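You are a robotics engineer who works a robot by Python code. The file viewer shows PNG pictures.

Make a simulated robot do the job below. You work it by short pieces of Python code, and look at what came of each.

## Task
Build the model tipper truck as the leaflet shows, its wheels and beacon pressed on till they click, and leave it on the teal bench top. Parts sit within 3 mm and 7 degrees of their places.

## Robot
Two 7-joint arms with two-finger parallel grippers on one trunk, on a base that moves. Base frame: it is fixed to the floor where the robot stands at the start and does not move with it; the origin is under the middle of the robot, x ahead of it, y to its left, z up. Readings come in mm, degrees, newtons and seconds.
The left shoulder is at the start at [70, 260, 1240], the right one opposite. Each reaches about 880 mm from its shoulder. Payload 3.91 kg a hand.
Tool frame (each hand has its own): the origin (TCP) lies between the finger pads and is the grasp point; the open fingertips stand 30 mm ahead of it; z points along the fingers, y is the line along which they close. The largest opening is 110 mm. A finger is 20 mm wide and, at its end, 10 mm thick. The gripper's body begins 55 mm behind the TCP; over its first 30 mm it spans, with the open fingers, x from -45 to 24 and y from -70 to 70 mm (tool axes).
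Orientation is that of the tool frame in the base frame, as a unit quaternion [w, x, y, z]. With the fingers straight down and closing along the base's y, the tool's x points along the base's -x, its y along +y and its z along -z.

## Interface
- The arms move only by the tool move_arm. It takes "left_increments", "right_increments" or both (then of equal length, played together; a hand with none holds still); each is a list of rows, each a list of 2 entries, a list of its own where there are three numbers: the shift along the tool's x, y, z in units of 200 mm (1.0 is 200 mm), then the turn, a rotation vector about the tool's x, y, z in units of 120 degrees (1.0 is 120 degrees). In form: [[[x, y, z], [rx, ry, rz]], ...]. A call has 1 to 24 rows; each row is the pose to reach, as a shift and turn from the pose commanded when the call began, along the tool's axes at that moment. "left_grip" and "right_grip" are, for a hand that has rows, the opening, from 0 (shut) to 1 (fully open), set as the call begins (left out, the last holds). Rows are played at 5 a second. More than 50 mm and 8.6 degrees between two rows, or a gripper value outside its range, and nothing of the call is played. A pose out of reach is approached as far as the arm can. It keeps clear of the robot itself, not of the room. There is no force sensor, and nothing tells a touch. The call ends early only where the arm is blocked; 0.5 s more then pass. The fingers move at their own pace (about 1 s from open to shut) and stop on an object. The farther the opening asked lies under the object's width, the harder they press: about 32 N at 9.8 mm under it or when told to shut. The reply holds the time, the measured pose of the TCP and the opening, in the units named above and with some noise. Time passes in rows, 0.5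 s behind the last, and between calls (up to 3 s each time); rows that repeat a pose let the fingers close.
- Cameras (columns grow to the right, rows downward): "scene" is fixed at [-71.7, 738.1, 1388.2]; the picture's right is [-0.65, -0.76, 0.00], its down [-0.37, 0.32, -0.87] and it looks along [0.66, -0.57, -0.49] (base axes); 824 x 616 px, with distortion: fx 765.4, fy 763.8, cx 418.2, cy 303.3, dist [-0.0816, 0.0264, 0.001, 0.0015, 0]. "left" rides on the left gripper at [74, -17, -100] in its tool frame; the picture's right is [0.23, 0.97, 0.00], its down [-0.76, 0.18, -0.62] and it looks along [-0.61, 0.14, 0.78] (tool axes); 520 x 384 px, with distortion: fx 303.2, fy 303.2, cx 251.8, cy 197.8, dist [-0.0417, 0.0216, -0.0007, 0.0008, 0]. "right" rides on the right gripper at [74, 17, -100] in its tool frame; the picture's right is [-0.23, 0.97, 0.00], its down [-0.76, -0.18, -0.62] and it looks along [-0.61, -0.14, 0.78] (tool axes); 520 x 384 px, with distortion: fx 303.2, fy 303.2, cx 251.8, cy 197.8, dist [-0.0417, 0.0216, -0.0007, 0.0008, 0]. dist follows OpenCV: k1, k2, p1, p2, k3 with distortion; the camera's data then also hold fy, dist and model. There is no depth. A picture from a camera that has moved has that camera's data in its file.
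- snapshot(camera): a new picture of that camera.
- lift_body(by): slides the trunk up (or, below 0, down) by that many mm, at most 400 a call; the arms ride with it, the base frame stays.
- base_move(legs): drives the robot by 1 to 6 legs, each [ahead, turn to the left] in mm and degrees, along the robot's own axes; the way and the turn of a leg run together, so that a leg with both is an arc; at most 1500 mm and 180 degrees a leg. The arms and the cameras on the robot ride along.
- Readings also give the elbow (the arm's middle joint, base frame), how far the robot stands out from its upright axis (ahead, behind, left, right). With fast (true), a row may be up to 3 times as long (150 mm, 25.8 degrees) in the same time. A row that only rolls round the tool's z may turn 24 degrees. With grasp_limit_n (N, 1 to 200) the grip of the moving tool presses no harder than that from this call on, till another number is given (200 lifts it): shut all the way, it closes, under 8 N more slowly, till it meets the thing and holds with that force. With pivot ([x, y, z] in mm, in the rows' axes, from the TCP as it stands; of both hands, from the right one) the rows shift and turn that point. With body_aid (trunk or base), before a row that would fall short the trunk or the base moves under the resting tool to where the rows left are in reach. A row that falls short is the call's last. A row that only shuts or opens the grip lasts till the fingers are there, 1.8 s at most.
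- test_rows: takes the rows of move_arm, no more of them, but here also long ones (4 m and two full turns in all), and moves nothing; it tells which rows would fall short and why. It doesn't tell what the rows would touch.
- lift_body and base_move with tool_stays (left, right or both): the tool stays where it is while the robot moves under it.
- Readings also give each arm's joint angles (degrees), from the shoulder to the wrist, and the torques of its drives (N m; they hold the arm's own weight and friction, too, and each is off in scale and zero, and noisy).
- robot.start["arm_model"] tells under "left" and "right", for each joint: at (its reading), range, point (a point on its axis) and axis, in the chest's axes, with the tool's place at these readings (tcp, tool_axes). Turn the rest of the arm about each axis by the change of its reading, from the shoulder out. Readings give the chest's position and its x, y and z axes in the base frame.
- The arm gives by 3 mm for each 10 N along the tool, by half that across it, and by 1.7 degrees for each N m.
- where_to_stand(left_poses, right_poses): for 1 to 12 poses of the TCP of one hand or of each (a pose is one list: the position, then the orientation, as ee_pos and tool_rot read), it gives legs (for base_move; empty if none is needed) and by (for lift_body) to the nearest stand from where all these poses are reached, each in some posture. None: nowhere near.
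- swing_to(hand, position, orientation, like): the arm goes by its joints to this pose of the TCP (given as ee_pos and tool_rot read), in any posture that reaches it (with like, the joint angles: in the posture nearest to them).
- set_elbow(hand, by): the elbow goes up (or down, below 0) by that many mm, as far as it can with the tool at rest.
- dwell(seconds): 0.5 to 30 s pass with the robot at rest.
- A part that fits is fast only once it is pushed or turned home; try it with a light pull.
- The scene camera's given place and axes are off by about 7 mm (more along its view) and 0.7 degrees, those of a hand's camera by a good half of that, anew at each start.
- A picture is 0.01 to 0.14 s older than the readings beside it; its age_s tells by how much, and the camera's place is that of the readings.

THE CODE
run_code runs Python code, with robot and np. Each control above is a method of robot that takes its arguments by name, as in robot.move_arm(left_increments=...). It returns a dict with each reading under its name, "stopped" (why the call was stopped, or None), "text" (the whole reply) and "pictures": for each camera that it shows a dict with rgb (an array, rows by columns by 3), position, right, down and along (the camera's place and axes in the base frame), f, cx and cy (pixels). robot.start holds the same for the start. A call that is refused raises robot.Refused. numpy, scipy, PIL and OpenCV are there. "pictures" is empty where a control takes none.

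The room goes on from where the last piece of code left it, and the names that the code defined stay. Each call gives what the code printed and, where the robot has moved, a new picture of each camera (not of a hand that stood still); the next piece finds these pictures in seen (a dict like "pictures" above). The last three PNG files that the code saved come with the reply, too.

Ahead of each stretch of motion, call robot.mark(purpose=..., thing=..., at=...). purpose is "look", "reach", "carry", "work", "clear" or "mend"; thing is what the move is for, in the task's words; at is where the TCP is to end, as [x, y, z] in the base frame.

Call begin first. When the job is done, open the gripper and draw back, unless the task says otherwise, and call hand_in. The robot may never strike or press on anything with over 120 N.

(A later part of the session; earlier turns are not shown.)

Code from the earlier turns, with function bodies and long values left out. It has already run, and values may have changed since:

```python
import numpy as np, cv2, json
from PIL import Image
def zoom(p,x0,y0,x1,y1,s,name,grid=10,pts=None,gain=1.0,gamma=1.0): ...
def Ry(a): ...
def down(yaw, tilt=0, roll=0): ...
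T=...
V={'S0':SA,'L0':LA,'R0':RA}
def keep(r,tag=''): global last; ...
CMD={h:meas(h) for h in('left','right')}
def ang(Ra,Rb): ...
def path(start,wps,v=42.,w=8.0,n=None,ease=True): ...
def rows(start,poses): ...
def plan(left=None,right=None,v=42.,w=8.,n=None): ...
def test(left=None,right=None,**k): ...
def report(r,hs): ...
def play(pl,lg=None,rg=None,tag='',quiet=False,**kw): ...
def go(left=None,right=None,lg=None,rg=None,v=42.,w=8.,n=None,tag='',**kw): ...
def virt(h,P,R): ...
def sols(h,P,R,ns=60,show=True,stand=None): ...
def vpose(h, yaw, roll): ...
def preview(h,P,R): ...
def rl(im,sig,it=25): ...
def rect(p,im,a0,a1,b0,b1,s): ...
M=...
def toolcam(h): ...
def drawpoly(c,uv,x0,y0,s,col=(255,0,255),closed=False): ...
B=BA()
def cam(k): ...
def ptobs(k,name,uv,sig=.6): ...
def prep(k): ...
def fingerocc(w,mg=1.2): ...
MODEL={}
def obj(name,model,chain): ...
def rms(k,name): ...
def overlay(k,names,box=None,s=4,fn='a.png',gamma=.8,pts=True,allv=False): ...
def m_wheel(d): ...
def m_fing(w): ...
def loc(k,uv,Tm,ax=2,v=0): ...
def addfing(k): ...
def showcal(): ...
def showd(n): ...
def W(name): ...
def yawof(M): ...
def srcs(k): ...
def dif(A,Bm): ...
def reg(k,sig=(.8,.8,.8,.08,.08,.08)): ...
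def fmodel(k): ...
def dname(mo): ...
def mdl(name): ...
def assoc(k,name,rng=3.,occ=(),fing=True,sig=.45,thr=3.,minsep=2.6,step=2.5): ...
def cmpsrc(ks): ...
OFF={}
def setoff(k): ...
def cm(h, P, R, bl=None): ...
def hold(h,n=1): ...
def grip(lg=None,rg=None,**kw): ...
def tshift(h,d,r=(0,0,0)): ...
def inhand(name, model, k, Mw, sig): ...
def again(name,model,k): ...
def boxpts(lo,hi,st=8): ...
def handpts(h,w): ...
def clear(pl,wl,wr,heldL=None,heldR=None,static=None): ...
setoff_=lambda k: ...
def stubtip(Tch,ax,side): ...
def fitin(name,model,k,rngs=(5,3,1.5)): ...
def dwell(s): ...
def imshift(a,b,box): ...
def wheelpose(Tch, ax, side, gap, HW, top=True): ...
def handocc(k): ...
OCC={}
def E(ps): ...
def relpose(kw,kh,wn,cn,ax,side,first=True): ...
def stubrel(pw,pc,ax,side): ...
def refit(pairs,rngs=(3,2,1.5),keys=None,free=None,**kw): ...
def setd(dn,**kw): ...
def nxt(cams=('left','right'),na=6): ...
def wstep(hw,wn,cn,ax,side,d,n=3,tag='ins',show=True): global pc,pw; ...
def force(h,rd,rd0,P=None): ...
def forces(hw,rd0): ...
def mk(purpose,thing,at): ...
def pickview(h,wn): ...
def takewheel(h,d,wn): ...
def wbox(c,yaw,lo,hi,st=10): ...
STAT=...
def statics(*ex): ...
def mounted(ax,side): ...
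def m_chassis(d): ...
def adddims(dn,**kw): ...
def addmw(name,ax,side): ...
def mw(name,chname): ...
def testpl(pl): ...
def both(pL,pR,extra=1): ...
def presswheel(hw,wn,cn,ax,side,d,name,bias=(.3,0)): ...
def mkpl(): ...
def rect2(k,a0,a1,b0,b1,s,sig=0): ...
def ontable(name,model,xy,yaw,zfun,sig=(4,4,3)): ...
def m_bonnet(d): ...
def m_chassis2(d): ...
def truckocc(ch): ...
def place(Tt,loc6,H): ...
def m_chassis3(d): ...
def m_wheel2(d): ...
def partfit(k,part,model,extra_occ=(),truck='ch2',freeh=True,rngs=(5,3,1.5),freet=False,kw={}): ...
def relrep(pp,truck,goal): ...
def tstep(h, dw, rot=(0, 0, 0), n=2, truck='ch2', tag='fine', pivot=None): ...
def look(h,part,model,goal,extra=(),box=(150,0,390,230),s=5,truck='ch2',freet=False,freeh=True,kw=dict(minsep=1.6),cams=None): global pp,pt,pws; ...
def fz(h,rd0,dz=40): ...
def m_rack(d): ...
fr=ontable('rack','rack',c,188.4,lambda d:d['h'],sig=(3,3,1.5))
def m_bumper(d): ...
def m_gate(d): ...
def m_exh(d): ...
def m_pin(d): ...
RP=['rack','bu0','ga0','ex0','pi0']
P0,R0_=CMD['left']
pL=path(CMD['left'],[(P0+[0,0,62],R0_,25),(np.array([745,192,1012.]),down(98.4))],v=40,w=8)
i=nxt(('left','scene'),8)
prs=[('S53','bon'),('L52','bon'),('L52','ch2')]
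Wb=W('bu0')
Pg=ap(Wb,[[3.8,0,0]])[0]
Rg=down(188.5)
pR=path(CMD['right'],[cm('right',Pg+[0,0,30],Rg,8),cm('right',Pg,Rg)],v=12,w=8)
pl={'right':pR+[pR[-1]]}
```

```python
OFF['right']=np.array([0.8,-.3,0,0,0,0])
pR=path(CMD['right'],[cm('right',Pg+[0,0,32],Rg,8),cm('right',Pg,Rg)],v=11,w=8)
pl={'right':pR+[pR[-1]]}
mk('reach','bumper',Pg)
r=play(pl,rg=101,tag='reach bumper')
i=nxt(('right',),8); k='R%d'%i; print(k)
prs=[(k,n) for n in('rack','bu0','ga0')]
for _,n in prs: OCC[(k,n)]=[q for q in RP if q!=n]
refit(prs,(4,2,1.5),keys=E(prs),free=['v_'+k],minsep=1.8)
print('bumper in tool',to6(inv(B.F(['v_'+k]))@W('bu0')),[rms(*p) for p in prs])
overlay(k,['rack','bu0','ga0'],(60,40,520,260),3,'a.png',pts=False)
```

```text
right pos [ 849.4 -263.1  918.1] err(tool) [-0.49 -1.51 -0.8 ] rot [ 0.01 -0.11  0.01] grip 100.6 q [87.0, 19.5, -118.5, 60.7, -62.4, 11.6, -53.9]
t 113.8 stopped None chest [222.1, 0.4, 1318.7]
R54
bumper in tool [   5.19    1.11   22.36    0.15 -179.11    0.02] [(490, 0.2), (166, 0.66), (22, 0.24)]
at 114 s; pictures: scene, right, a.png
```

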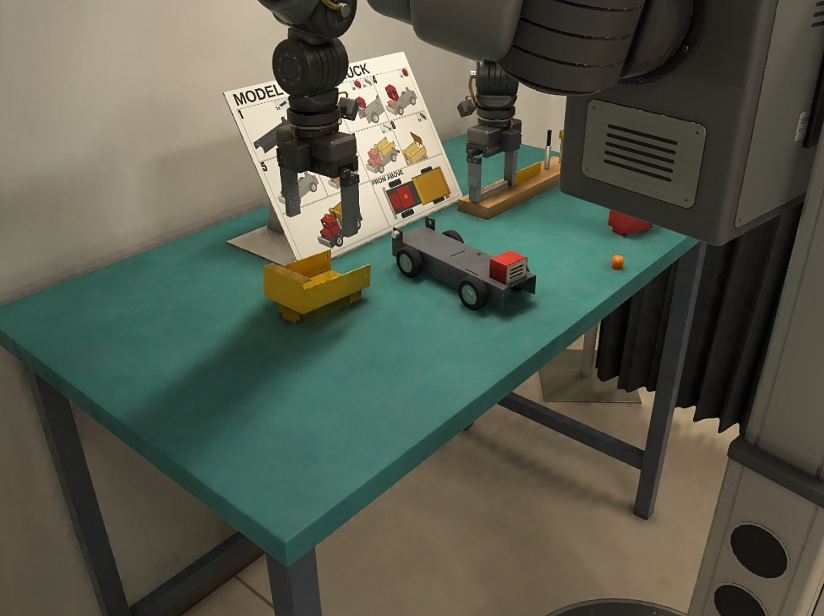

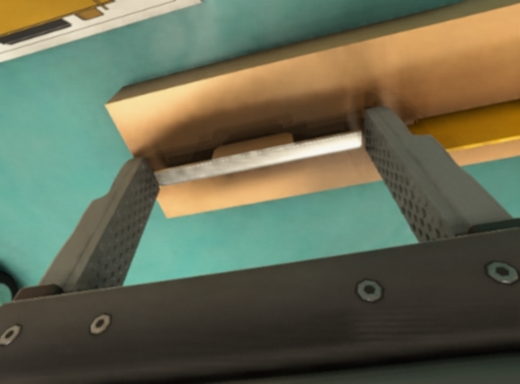

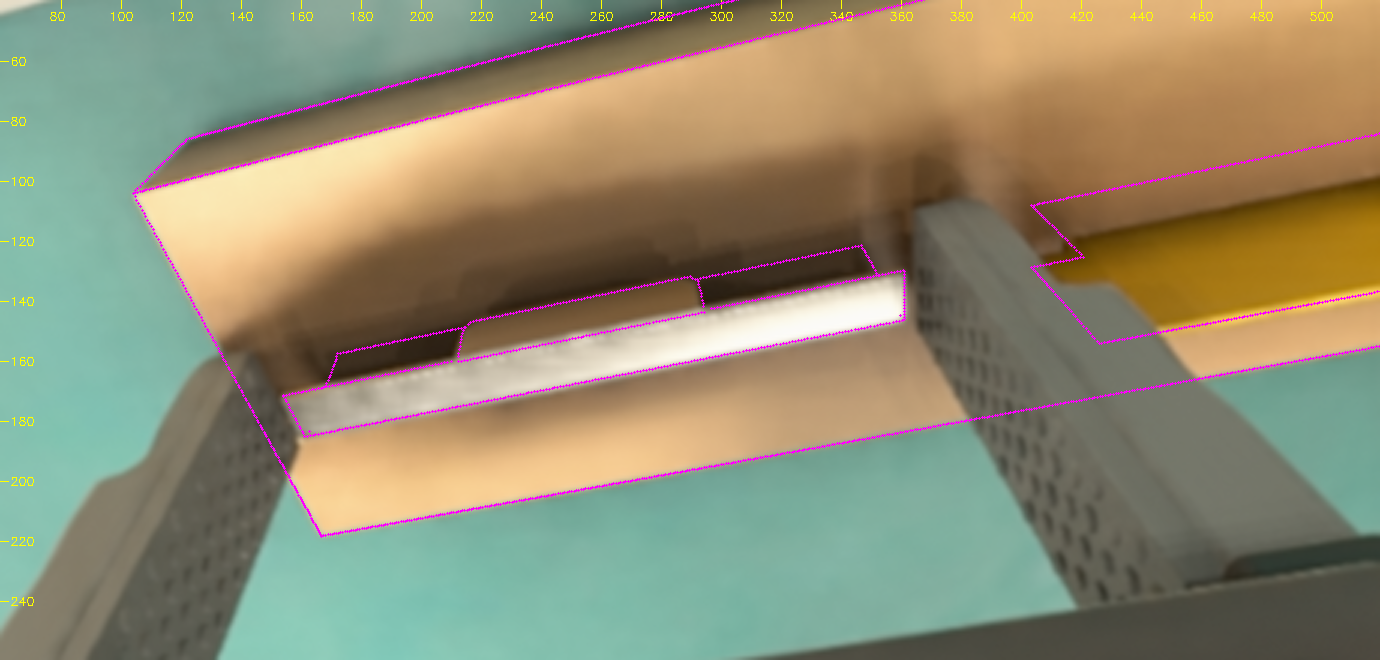

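```python
r=play({'right':[tshift('right',[1.0,0.9,2.0])]},quiet=True,tag='reach bumper')
i=nxt(('right',),6); k='R%d'%i
prs=[(k,n) for n in('rack','bu0','ga0')]
for _,n in prs: OCC[(k,n)]=[q for q in RP if q!=n]
refit(prs,(4,2,1.5),keys=E(prs),free=['v_'+k],minsep=1.8)
H=inv(B.F(['v_'+k]))@W('bu0'); print(k,'bumper in tool',to6(H))
if abs(H[1,3])<1.0:
    rd0=dict(last)
    r=play({'right':hold('right')},rg=0,tag='grip bumper',grasp_limit_n=30)
    i=nxt(('right',),8); k='R%d'%i
    B.frame('h_bump',H,[1.5,1,1.5,1,3,1]); p=fitin('bump','bumper',k,(3,2,1.5)); OCC[p]=['rack']
    print(force('right',last,rd0))
    overlay(k,[p[1]],(120,90,420,230),4,'a.png')
```

```text
R55 bumper in tool [   3.58   -1.04   19.99    0.14 -179.12   -0.02]
at 114 s; pictures: scene
```

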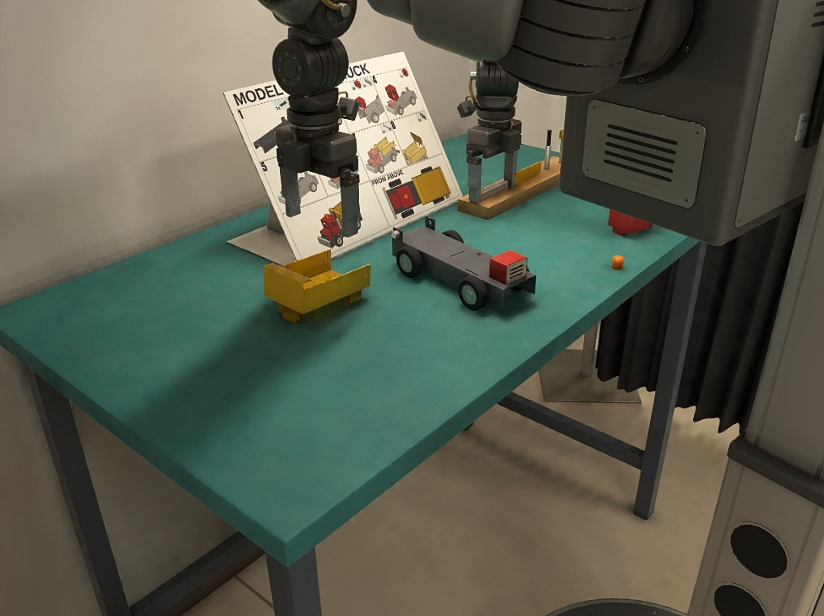

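```python
rd0=dict(last)
r=play({'right':[tshift('right',[0,-.5,0])]*3},rg=0,tag='grip bumper')
i=nxt(('right',),8); k='R%d'%i
H[1,3]=0
B.frame('h_bump',H,[1.5,1,1.5,1,3,1]); OCC[(k,'bump@'+k)]=['rack']; p=fitin('bump','bumper',k,(3,2,1.5))
print(force('right',last,rd0)); print(r['text'][:900])
overlay(k,[p[1]],(120,90,420,230),4,'a.png')
```

```text
right pos [ 850.1 -265.5  917.1] err(tool) [-1.16  0.57 -1.8 ] rot [ 0.02 -0.23  0.01] grip 91.0 q [86.6, 19.0, -118.8, 59.5, -62.3, 11.9, -54.4]
t 115.3 stopped None chest [221.9, 0.4, 1318.7]
R56 bump in tool [ 4.06 -0.03 19.37] rot [-0.61  0.18 -0.95] (149, 0.49)
[ 0.29 -0.12  0.52]
clock: 115.3
left_ee_pos: [745.2, 190.9, 1012.8]
left_tool_rot: [0.001, 0.758, -0.652, -0.002]
left_grip_width: 104.4
left_joint angles: [104.5, 21.4, -124.1, 100.9, -59.5, 8.4, -93.7]
left_joint torques: [16.3, 0.56, 4.99, -1.79, -0.02, -0.2, 0.04]
left_elbow: [645.5, 370.8, 1393.1]
right_ee_pos: [850.1, -265.5, 917.1]
right_tool_rot: [0.0, 0.997, 0.074, -0.002]
right_grip_width: 91.0
right_joint angles: [86.6, 19.0, -118.8, 59.5, -62.3, 11.9, -54.4]
right_joint torques: [25.56, 0.88, 6.85, -2.63, 0.18, -0.09, -0.06]
right_elbow: [657.6, -359.4, 1280.1]
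right joints allow a turn about the tool's z of: [240.0, -130.0]
trunk travel left (down, up): [-826.0, 114.0]
robot x, y, heading: [219.5, -1.0, -0.3]
stands out: [731.0, 284.0, 450.0, 441.0]
chest position: [221.9, 0.4, 1318.7]
chest axes: [[1.0, -0.0016, -0.0001], [0.0016, 1.0, 0.0], [0.0001, 0.0, 1.0]]
at 115 s; pictures: scene, right, a.png
```

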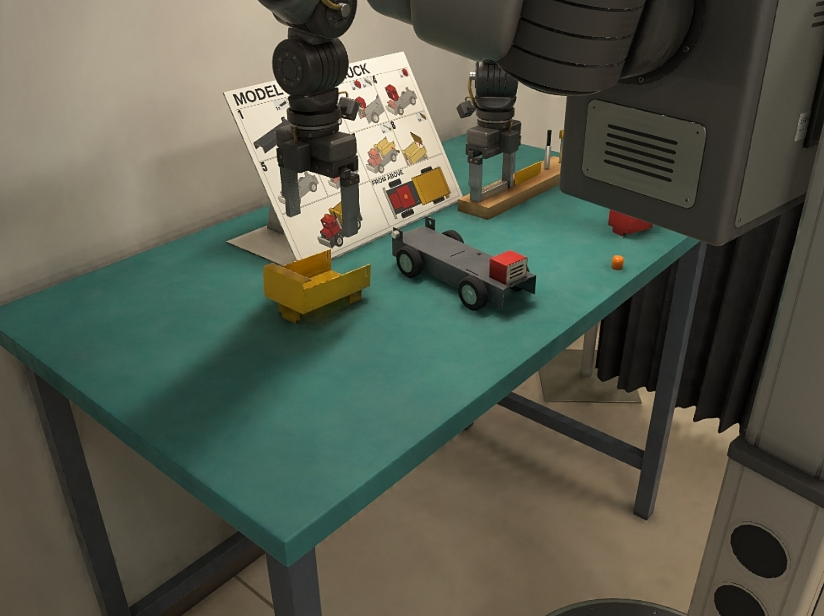

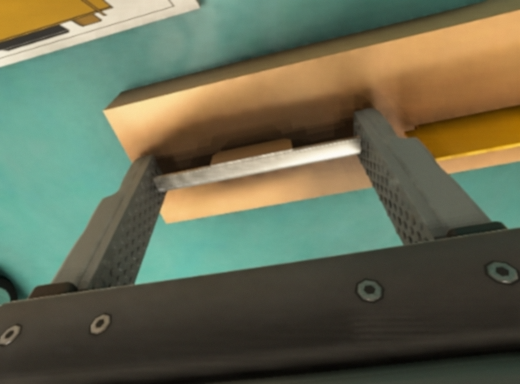

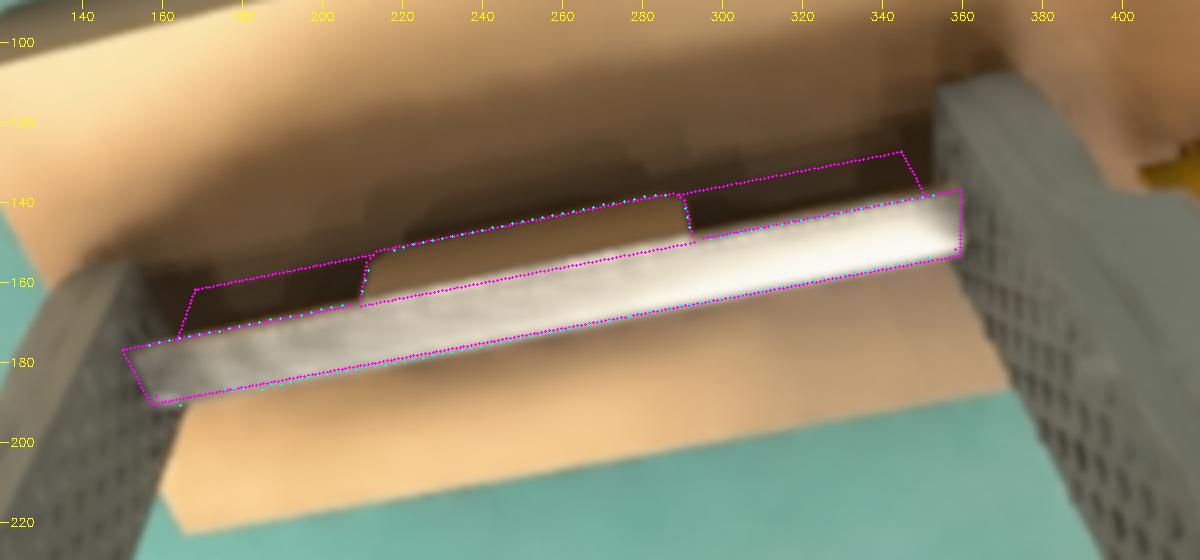

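```python
a=[zoom(V[k],*b,14,None,5,gamma=.8) for k,b in(('R55',(195,135,240,180)),('R55',(270,120,315,165)))]
b=[zoom(V[k],*b,14,None,5,gamma=.8) for k,b in(('R52',(210,80,255,125)),('R52',(270,65,315,110)))]
Image.fromarray(np.vstack([np.hstack(a),np.hstack(b)])).save('a.png')
```

```text
at 115 s; pictures: a.png
```

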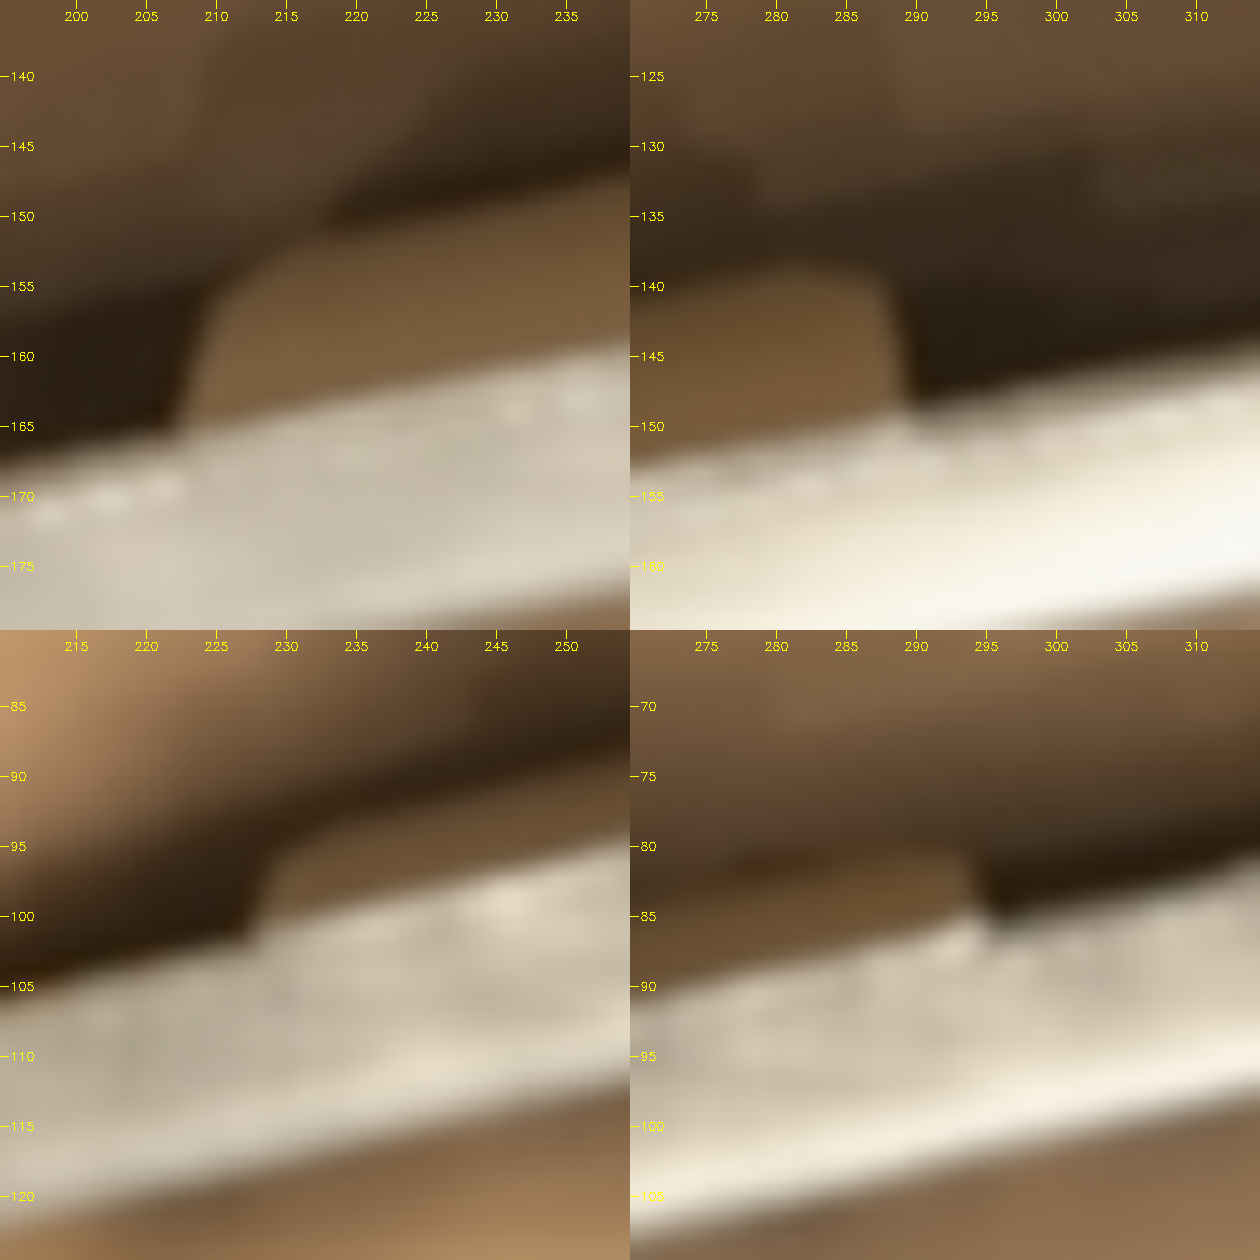

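```python
_mb=m_bumper
def m_bumper2(d):
    m=_mb(d); a,b,k,w=m.L[-1]; m.L[-1]=(np.array([d['xt'],d['tl']-1,d['t']]),np.array([d['xt'],-d['tl']+1,d['t']]),'e',1.); return m
MODEL['bumper']=m_bumper2; setd('d_bumper',xt=(-.6,.1),e=(.8,.3))
ks2=['S0','R2','R43','R52','R54','R55']; prs=[]
for k in ks2:
    for n in RP:
        if k[0]=='R' and k!='R2' and n in('ex0','pi0'): continue
        OCC[(k,n)]=[q for q in RP if q!=n]; prs.append((k,n))
fre=fr+['bu0','ga0','ex0','pi0','d_bumper','d_gate','d_exh','d_pin']+['v_'+k for k in ks2[1:]]
refit(prs,(2,1.5),keys=E(prs)+['rack_on'],free=fre,minsep=1.8,step=1.5)
for n in RP: print(n,W(n)[:3,3],B.x[n][3:],B.sd(n),[rms(k,n) for k in ks2])
for m_ in('rack','bumper','gate'): showd('d_'+m_)
for k in ks2[2:]: print(k,B.x['v_'+k])
H=inv(B.F(['v_R55']))@W('bu0'); print(to6(H)); H[1,3]=0
B.frame('h_bump',H,[1,.5,.7,.15,1.5,.3]); p=fitin('bump','bumper','R56',(2,1.5)); print(B.sd('h_bump'))
```

```text
rack [ 866.7  -373.48  884.01] [0.  0.  0.2] [0.2  0.3  0.   0.   0.   0.04] [(239, 0.14), (367, 0.2), (605, 0.12), (595, 0.15), (815, 0.14), (823, 0.14)]
bu0 [ 854.7  -263.98  897.62] [ 0.28 -3.51 -0.1 ] [0.2  0.27 0.2  0.19 0.69 0.1 ] [(37, 1.02), None, (265, 0.31), (265, 0.3), (334, 0.41), (334, 0.41)]
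ga0 [ 862.13 -379.25  887.28] [ 0.18 -1.06  0.23] [0.29 0.33 0.63 0.25 0.57 0.14] [(27, 0.15), (51, 0.18), (100, 0.15), (99, 0.11), (37, 0.11), (32, 0.1)]
ex0 [ 879.82 -457.57  884.31] [0.24 0.23 0.  ] [0.47 0.49 0.69 0.36 0.47 0.  ] [(50, 0.22), (42, 0.21), None, None, None, None]
pi0 [ 887.44 -511.65  937.47] [0.24 0.62 0.  ] [0.38 0.51 0.71 0.54 0.7  0.  ] [(38, 0.23), (37, 0.22), None, None, None, None]
d_rack {'w': '70.10(0.12)', 'l': '340.05(0.42)', 'h': '23.59(0.13)'}
d_bumper {'l': '45.98(0.10)', 'xf': '8.11(0.11)', 'hp': '25.00(3.00)', 'tl': '18.12(0.09)', 'td': '10.59(0.37)', 'rb': '2.23(0.26)', 'xt': '-0.93(0.06)', 'tp': '0.99(0.50)', 'e': '-0.17(0.15)'}
d_gate {'le': '47.01(0.21)', 'he': '22.83(0.62)', 'll': '39.50(2.00)', 'hl': '20.00(4.00)'}
R43 [ 0.18 -0.69 -0.78  0.05 -0.04  0.05]
R52 [-0.83  0.3  -0.25 -0.03 -0.06 -0.05]
R54 [-0.01 -0.91 -0.86  0.03 -0.02  0.02]
R55 [-0.12 -0.02 -0.73  0.    0.03  0.01]
[  3.86  -1.29  19.59  -0.37 176.63  -0.53]
R56 bump in tool [ 4.   -0.08 19.61] rot [-0.01 -0.49 -0.18] (182, 0.42)
[0.23 0.15 0.44 0.14 0.36 0.09]
at 115 s; pictures: none, as the robot has not moved
```

```python
Hn=T([4.0,0,19.6],rv([0,180,0])@Ry(-2.0)); print(to6(Hn),to6(B.F(['h_bump'])))
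OFF['right']=np.array([0.5,0,.5,0,0,0])
Tt=W('ch2'); Ph,Rh=place(Tt,[-4.1+2.2,0,19],Hn); print(Ph,to6(T(Ph,Rh)))
P0,R0_=CMD['right']
p1=path(CMD['right'],[(P0+[0,0,20],R0_)],n=3,ease=False)
p2=path(p1[-1],[(P0+[-12,8,62],R0_,25),cm('right',Ph+[-12,-60,52],Rh,35),cm('right',Ph+[-7,0,34],Rh,14)],v=34,w=8,ease=False)
p3=path(p2[-1],[cm('right',Ph,Rh)],n=3,ease=False)
pl={'right':p1+p2+p3+[p3[-1]]}; print(len(pl['right'])); print(np.array([p[0] for p in pl['right']]).round(0).T); testpl(pl)
heldb=ap(Hn,boxpts([-.6,-46,-24],[8.3,46,1.2],4))
clear(pl,104,91,heldR=heldb,static=statics('rack','rackparts'))
```

```text
[  4.    0.   19.6   0.  178.    0. ] [  4.    -0.08  19.61  -0.65 176.14  -0.51]
[541.47  -0.76 943.84] [541.47  -0.76 943.84 179.9    0.37   3.41]
21
[[ 851.  851.  851.  841.  816.  788.  761.  733.  705.  677.  649.  621.  593.  565.  540.  531.  534.  536.  539.  541.  541.]
 [-265. -265. -265. -258. -242. -225. -207. -189. -172. -154. -137. -119. -101.  -84.  -63.  -32.   -1.   -1.   -1.   -1.   -1.]
 [ 922.  929.  935.  966.  979.  980.  982.  983.  985.  987.  988.  990.  992.  993.  993.  987.  977.  966.  955.  943.  943.]]
21 rows: every row is in reach
LR gap / height L / height R / static L,R
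[[310 308 306 291 270 249 229 210 195 185 180 178 180 187 185 169 147 145 144 143 143]
 [122 122 122 122 122 122 122 122 122 122 122 122 122 122 122 122 122 122 122 122 122]
 [ 18  25  31  62  75  76  78  80  81  83  84  86  88  89  89  83  74  62  51  40  40]
 [ 44  44  44  44  44  44  44  44  44  44  44  44  44  44  44  44  44  44  44  44  44]
 [ 35  38  42  65  91 113 109  92  79  76  66  46  35  22  17  18  13  11   6   2   2]]
at 115 s; pictures: scene
```

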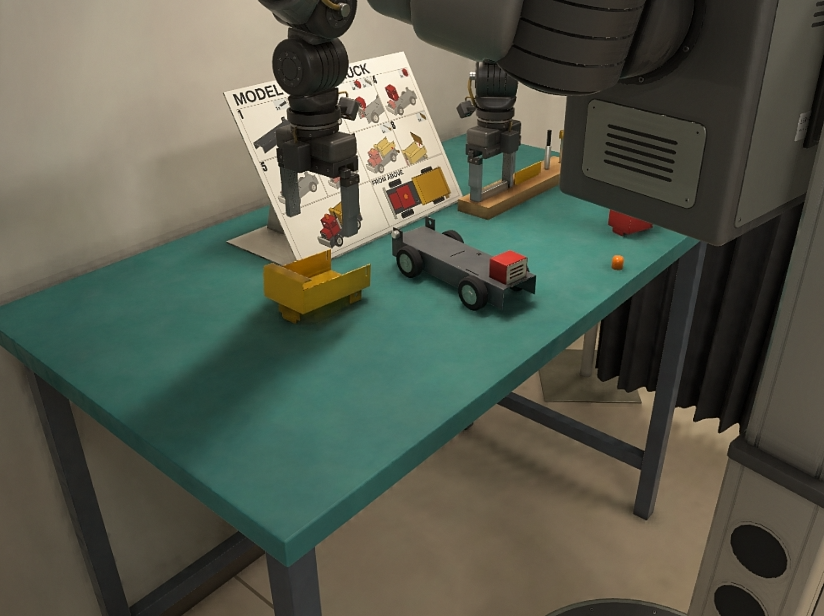

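```python
mk('carry','bumper',Ph-[0,0,19])
r=play(pl,tag='carry bumper')
i=nxt(('right','scene'),8); k='R%d'%i; print(k)
zoom(V[k],100,40,420,260,4,'a.png',20,gamma=.8)
zoom(V['S%d'%i],470,210,570,320,9,'b.png',10,gamma=.8)
```

```text
right pos [539.7  -2.  942.8] err(tool) [-1.3   1.23  0.49] rot [-0.16 -0.22 -0.23] grip 91.0 q [89.2, -9.3, -115.0, 118.3, -69.5, -13.6, 35.2]
t 119.9 stopped None chest [223.7, 0.4, 1318.0]
R57
at 120 s; pictures: scene, right, a.png, b.png
```

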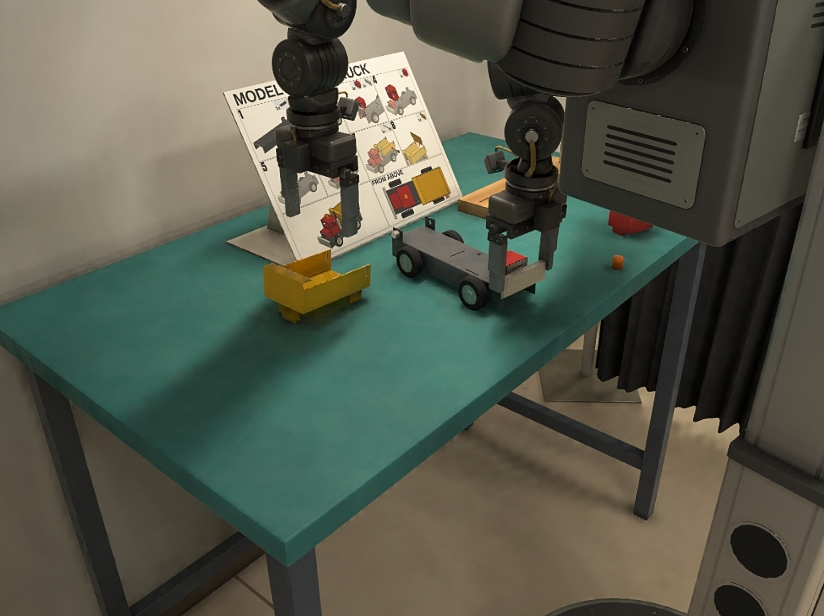

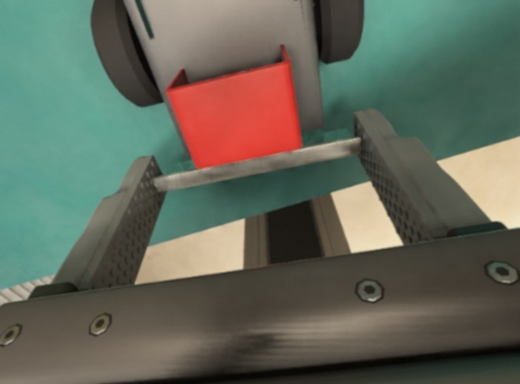

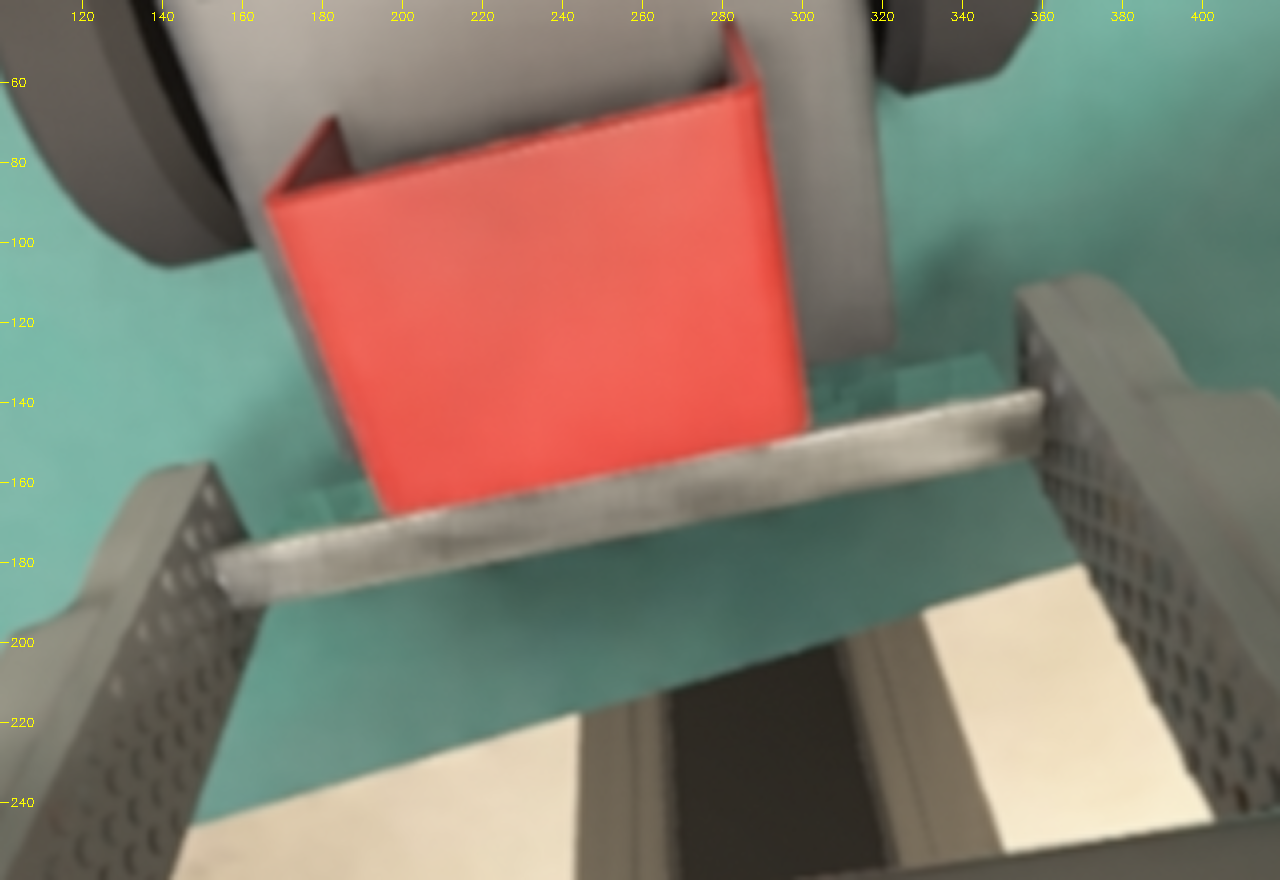

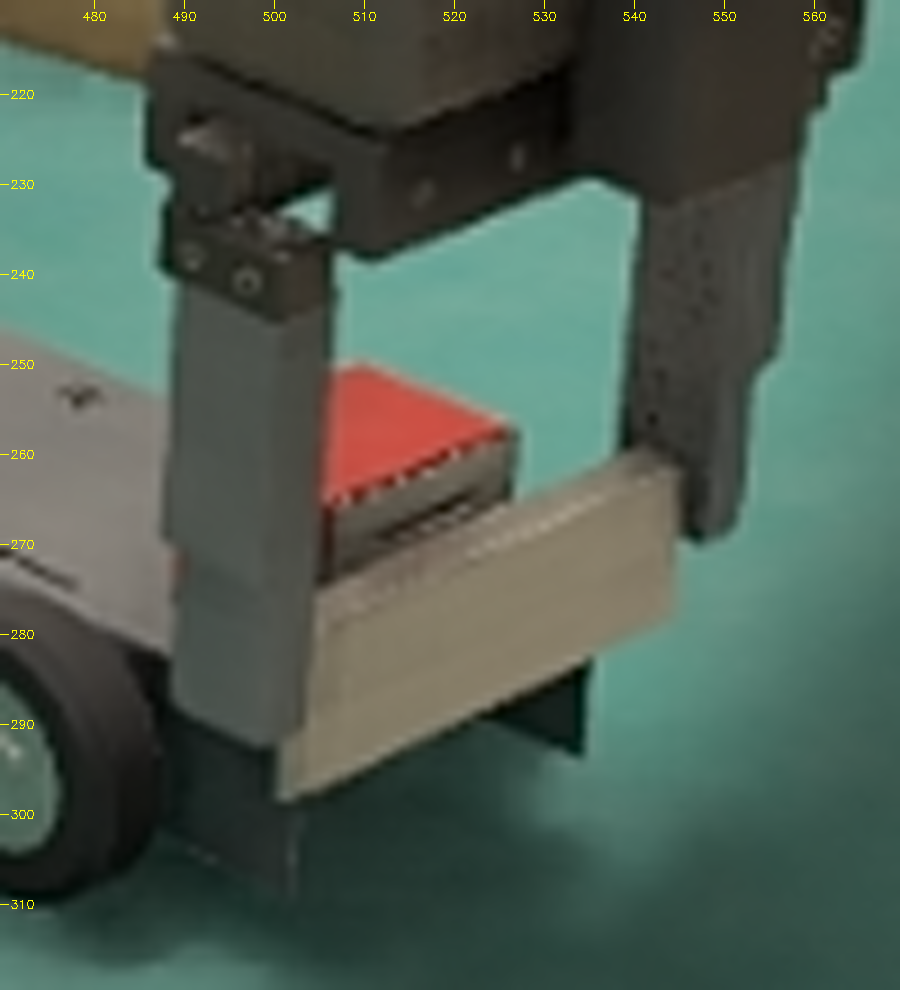

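```python
WS=truckocc('ch2'); print(WS)
def tpairs(k,parts,extra=('bon',),hand=None):
    out=[]; al=['ch2']+WS+list(extra)+list(parts)
    for n in al:
        OCC[(k,n)]=[q for q in al if q!=n]+([handocc(hand)] if hand else []); out.append((k,n))
    return out
k='R57'; ks_='S57'; pp=again('bump','bumper',k); nb=pp[1]
B.sg['h_bump'][:]=[1,.5,.7,.15,2.5,.3]
pr=tpairs(k,[nb]); ps=tpairs(ks_,[nb],hand=k)
refit([pp],(2,1.5),keys=E([pp]),free=['h_bump'],minsep=1.6)
tr=[p for p in pr if p[1]!=nb]
refit(tr,(6,3,1.5),keys=E(tr),free=['v_'+k],minsep=1.6)
relrep(pp,'ch2',[-4.1,0,0]); print([(p[1],rms(*p)) for p in pr])
overlay(k,[nb,'ch2','bon'],(100,0,420,220),4,'a.png'); overlay(ks_,[nb,'ch2','bon'],(470,230,570,320),10,'b.png',pts=False)
```

```text
['FR/ch2', 'RR/ch2', 'RL/ch2', 'FL/ch2']
R57 part - goal (truck axes) [ 2.4  -0.48 18.24  0.46 -1.62  0.24] tool move [ 1.89  0.42 18.3 ] (154, 0.39) (216, 0.29)
[('ch2', (216, 0.29)), ('FR/ch2', (36, 0.52)), ('RR/ch2', None), ('RL/ch2', None), ('FL/ch2', (28, 0.46)), ('bon', (153, 0.44)), ('bump@R57', (154, 0.39))]
at 120 s; pictures: a.png, b.png
```

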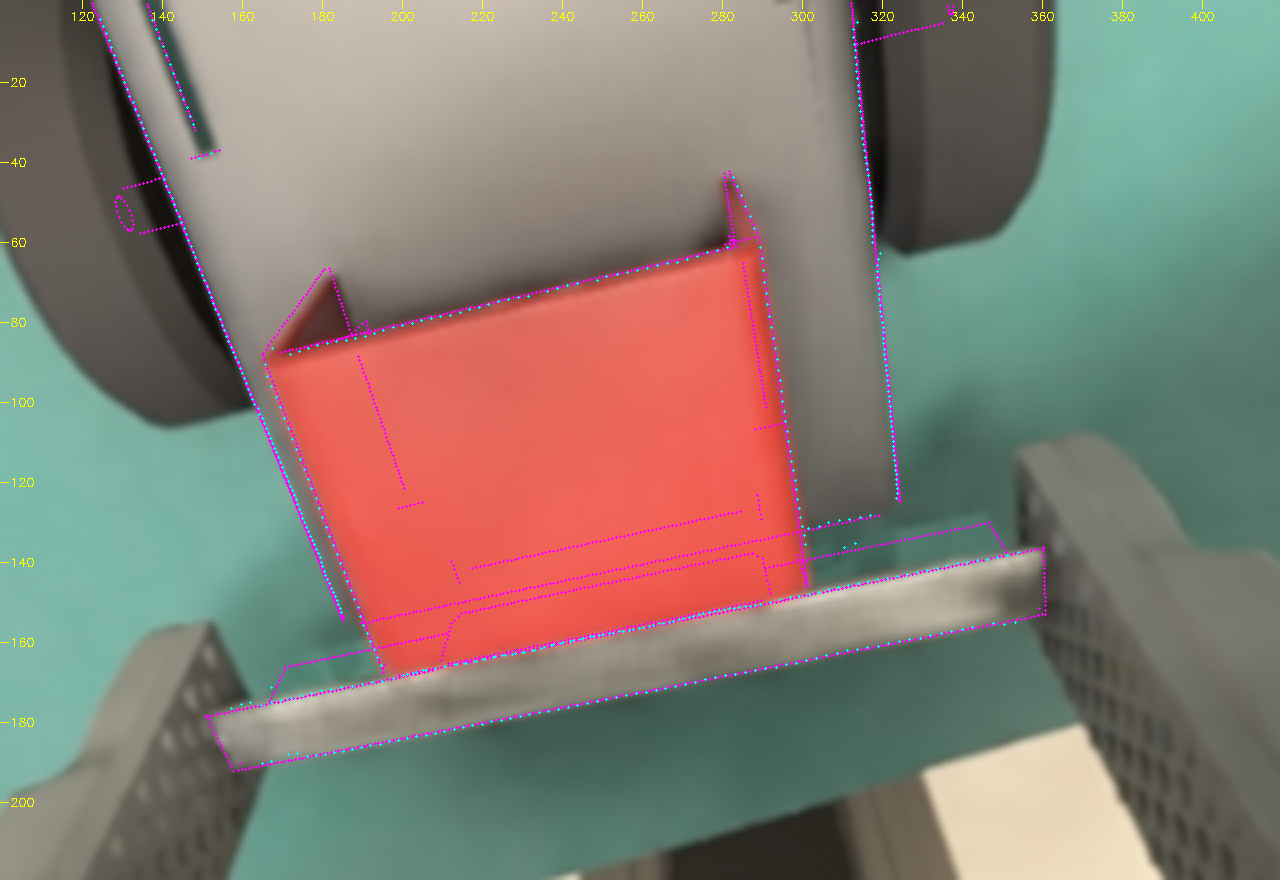

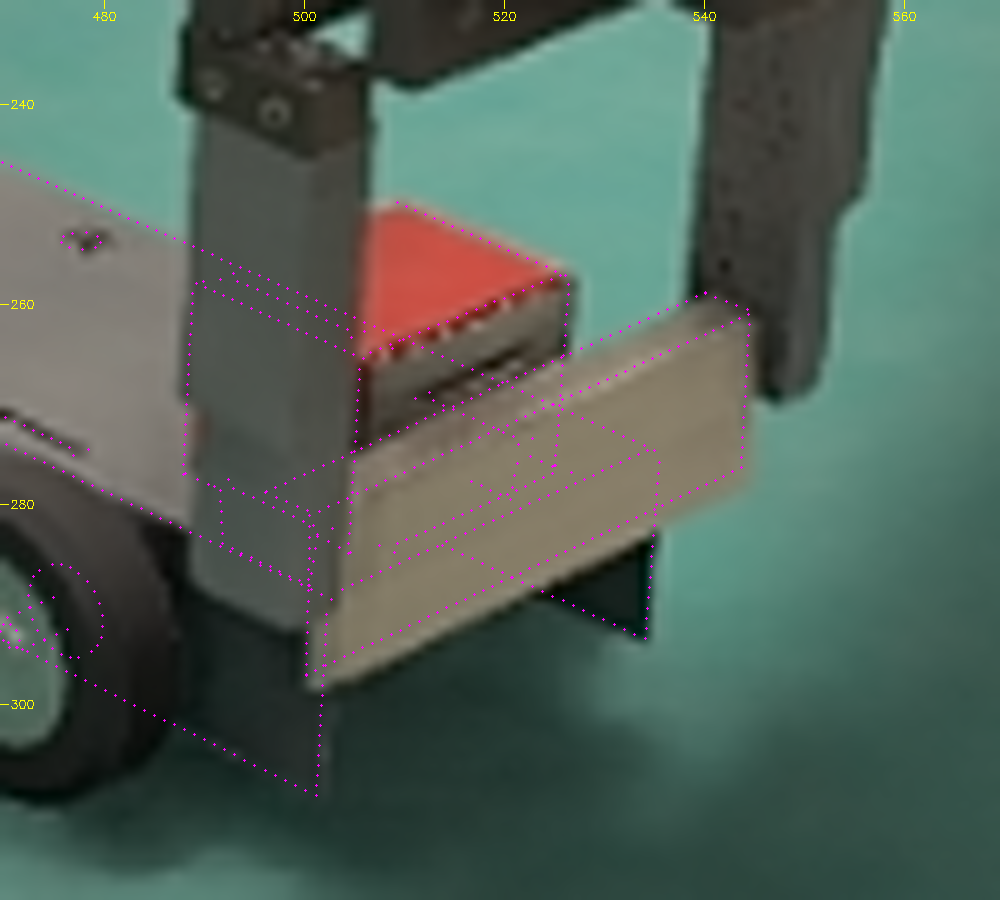

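```python
def m_bumper3(d):
    m=M(); l,xb,xf,t,hp,tl,td,rb=[d[k] for k in('l','xb','xf','t','hp','tl','td','rb')]; H=t-.1
    m.face([(xb+.1,l,H),(xf-rb,l,H),(xf-rb,-l,H),(xb+.1,-l,H)]); xm=xf-.6
    m.face([(xm,l,t-rb),(xm,-l,t-rb),(xm,-l,t-hp),(xm,l,t-hp)]); m.face([(xm,l,t-rb),(xm,-l,t-rb),(xf-rb,-l,H),(xf-rb,l,H)])
    m.bend((xf-rb,l,t-rb),(xf-rb,-l,t-rb),1,rb,(1,0,1))
    for s in(1,-1):
        m.line((xb,s*(tl+1),t-d['e']),(xb,s*l,t-d['e']),w=.35); m.line((xb,s*l,t-.2),(xf-1,s*l,t-.2),w=1.2); m.line((xm,s*l,t-rb),(xm,s*l,t-hp),w=1)
    m.line((xm,l,t-hp+.2),(xm,-l,t-hp+.2),w=.8)
    tp=d['tp']; q=[(xb,tl,0),(xb,tl,-td+2.5),(xb,tl-tp,-td),(xb,-tl+tp,-td),(xb,-tl,-td+2.5),(xb,-tl,0)]; m.poly(q,closed=False,w=.8)
    m.line((xb,tl-1,t),(xb,-tl+1,t),'e',1.)
    return m
MODEL['bumper']=m_bumper3; setd('d_bumper',hp=(28,2),xt=(-.6,0),e=(.2,.3),xf=(8.4,.5),tp=(2,1))
rk=[(k_,n) for k_ in ks2 for n in ('rack','bu0') ]
bonp=[('S53','bon'),('L52','bon'),('L52','ch2'),('S53','ch2')]; OCC[('S53','ch2')]=WS+['bon']
for a in('l','w','h'): B.sg['d_bonnet'][B.names['d_bonnet'].index(a)]=.7
allp=pr+ps+rk+bonp+[('R56','bump@R56')]
fre=['h_bump','v_R57','d_bumper','bu0','o_bon','d_bonnet','v_L52']+['v_'+k_ for k_ in ks2[2:]]
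refit(allp,(2.5,1.5,1.5),keys=E(allp),free=fre,minsep=1.6,step=1.5)
relrep(pp,'ch2',[-4.1,0,0]); print([(p,rms(*p)) for p in allp]); showd('d_bumper'); showd('d_bonnet'); print(to6(B.F(['o_bon'])),to6(B.F(['h_bump'])),B.sd('h_bump'),B.x['bu0'],B.x['v_R57'],B.sd('v_R57'))
overlay(k,[nb,'ch2','bon'],(100,0,420,220),4,'a.png'); overlay(ks_,[nb,'ch2','bon'],(470,230,570,320),10,'b.png',pts=False)
```

```text
R57 part - goal (truck axes) [ 2.08 -0.42 17.78  0.44 -2.41  0.14] tool move [ 1.57  0.36 17.83] (225, 0.65) (361, 0.27)
[(('R57', 'ch2'), (361, 0.27)), (('R57', 'FR/ch2'), (62, 0.38)), (('R57', 'RR/ch2'), None), (('R57', 'RL/ch2'), None), (('R57', 'FL/ch2'), (45, 0.57)), (('R57', 'bon'), (268, 0.17)), (('R57', 'bump@R57'), (225, 0.65)), (('S57', 'ch2'), (197, 0.23)), (('S57', 'FR/ch2'), (95, 0.31)), (('S57', 'RR/ch2'), (90, 0.29)), (('S57', 'RL/ch2'), (8, 0.65)), (('S57', 'FL/ch2'), None), (('S57', 'bon'), (15, 0.19)), (('S57', 'bump@R57'), (75, 0.28)), (('S0', 'rack'), (239, 0.14)), (('S0', 'bu0'), (37, 0.7)), (('R2', 'rack'), (367, 0.2)), (('R2', 'bu0'), None), (('R43', 'rack'), (605, 0.17)), (('R43', 'bu0'), (263, 0.31)), (('R52', 'rack'), (597, 0.14)), (('R52', 'bu0'), (263, 0.36)), (('R54', 'rack'), (814, 0.14)), (('R54', 'bu0'), (335, 0.37)), (('R55', 'rack'), (823, 0.13)), (('R55', 'bu0'), (334, 0.34)), (('S53', 'bon'), (68, 0.5)), (('L52', 'bon'), (209, 0.22)), (('L52', 'ch2'), (389, 0.26)), (('S53', 'ch2'), (259, 0.28)), (('R56', 'bump@R56'), (308, 0.38))]
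d_bumper {'l': '46.14(0.07)', 'xf': '8.47(0.10)', 'hp': '28.50(0.25)', 'tl': '18.17(0.06)', 'td': '10.63(0.19)', 'rb': '1.99(0.22)', 'tp': '2.82(0.41)', 'e': '-0.99(0.10)'}
d_bonnet {'l': '31.97(0.07)', 'w': '43.31(0.09)', 'h': '30.84(0.47)', 'rb': '1.74(0.23)', 't0': '0.01(0.62)', 'tl': '9.64(0.63)', 'td': '7.92(0.61)', 'tp': '0.85(0.95)'}
[-23.18  -0.19  -1.7    0.1   -1.2   -0.08] [  4.17  -0.11  19.82   0.15 175.97  -0.38] [0.09 0.1  0.17 0.13 0.31 0.09] [-0.41 -0.5   1.24 -0.32 -3.45 -0.12] [ 1.23 -1.49  0.93 -0.01 -0.11  0.18] [0.07 0.07 0.11 0.07 0.07 0.05]
at 120 s; pictures: a.png, b.png
```

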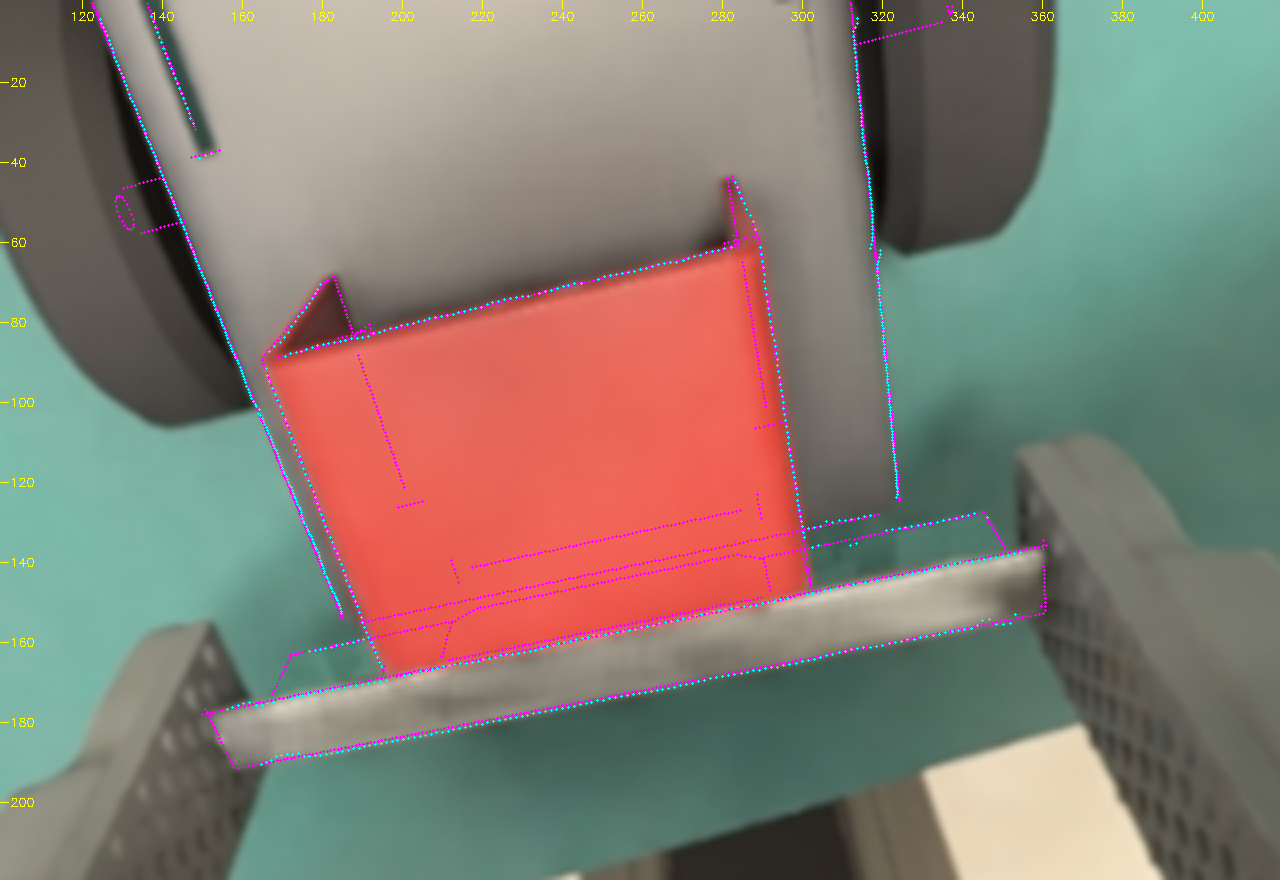

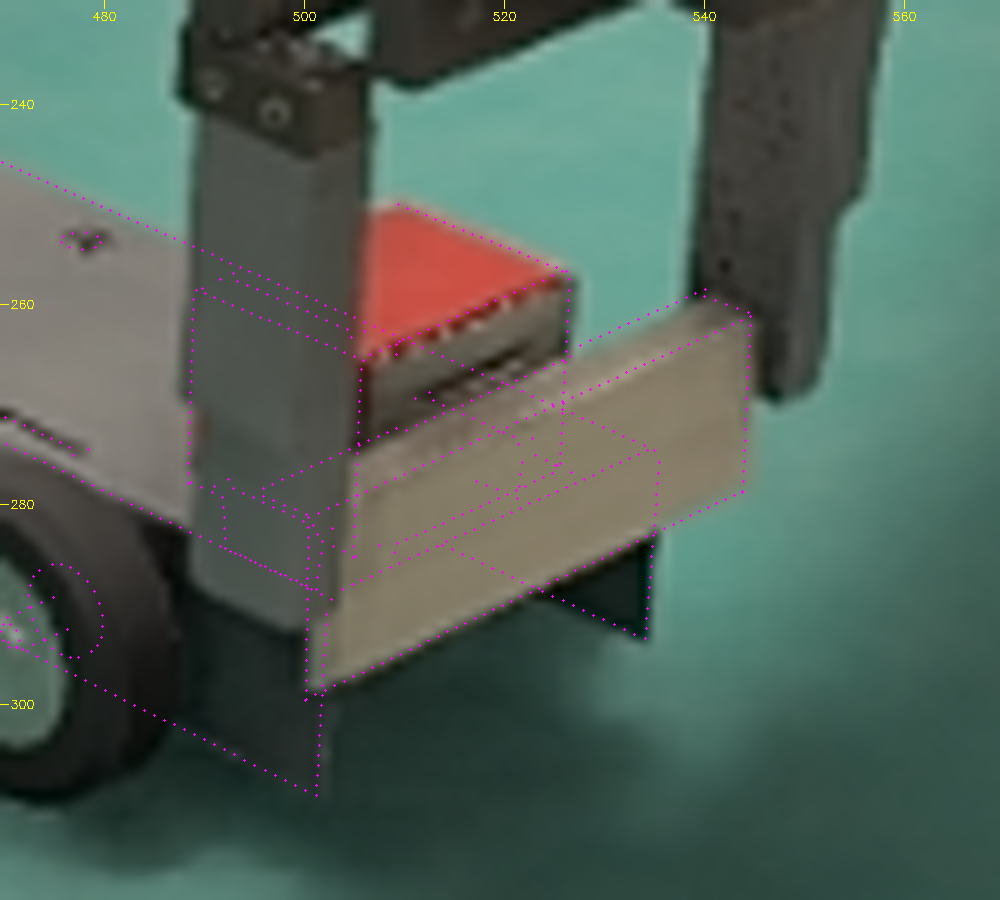

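```python
def look2(h,part,model,goal,extra=('bon',),box=(100,0,420,220),s=4,sbox=None,freeh=False,tip=None,truck='ch2',freet=False):
    global pp,pr,ps
    i=nxt((h,'scene'),8); k=h[0].upper()+str(i); ks_='S%d'%i
    pp=again(part,model,k); nb=pp[1]; pr=tpairs(k,[nb],extra); ps=tpairs(ks_,[nb],extra,hand=k); tr=[p for p in pr if p[1]!=nb]
    refit(tr,(6,3,1.5),keys=E(tr),free=['v_'+k],minsep=1.6)
    fre=['v_'+k]+(['h_'+part] if freeh else [])+([truck] if freet else [])
    refit(pr+ps,(1.5,),keys=E(pr+ps),free=fre,minsep=1.6,step=1.5)
    e=relrep(pp,truck,goal); print('  scene rms',rms(ks_,nb),rms(ks_,truck))
    if tip is not None: print('  tip(s) in truck',ap(inv(W(truck))@W(nb),tip))
    A,C,F,Cm=srcs(k); print('  read-cmd',dif(Cm,A)[:3],'fit-cmd',dif(Cm,B.F(['v_'+k]))[:3],'grip',last[h+'_grip_width'])
    if box: overlay(k,[nb,truck]+list(extra),box,s,'a.png')
    if sbox: overlay(ks_,[nb,truck]+list(extra),sbox,int(1000/(sbox[2]-sbox[0])),'b.png',pts=False)
    return e
pv=W(nb)[:3,3]
r=tstep('right',[-1.9,.35,-5.0],(-.3,2.2,-.1),n=2,pivot=pv)
tipb=[[0,15,-10.6],[0,-15,-10.6]]
e=look2('right','bump','bumper',[-4.1,0,0],sbox=(470,230,570,320),tip=tipb)
```

```text
R58 part - goal (truck axes) [-0.45 -0.16 12.79 -0.03 -0.31  0.11] tool move [-1.28  0.23 12.74] (204, 0.67) (361, 0.32)
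  scene rms (74, 0.33) (191, 0.23)
  tip(s) in truck [[ -4.52  14.83   2.19]
 [ -4.46 -15.17   2.2 ]]
  read-cmd [ 0.28  0.11 -0.72] fit-cmd [ 1.25  0.4  -0.42] grip 91.0
at 121 s; pictures: scene, right, a.png, b.png
```

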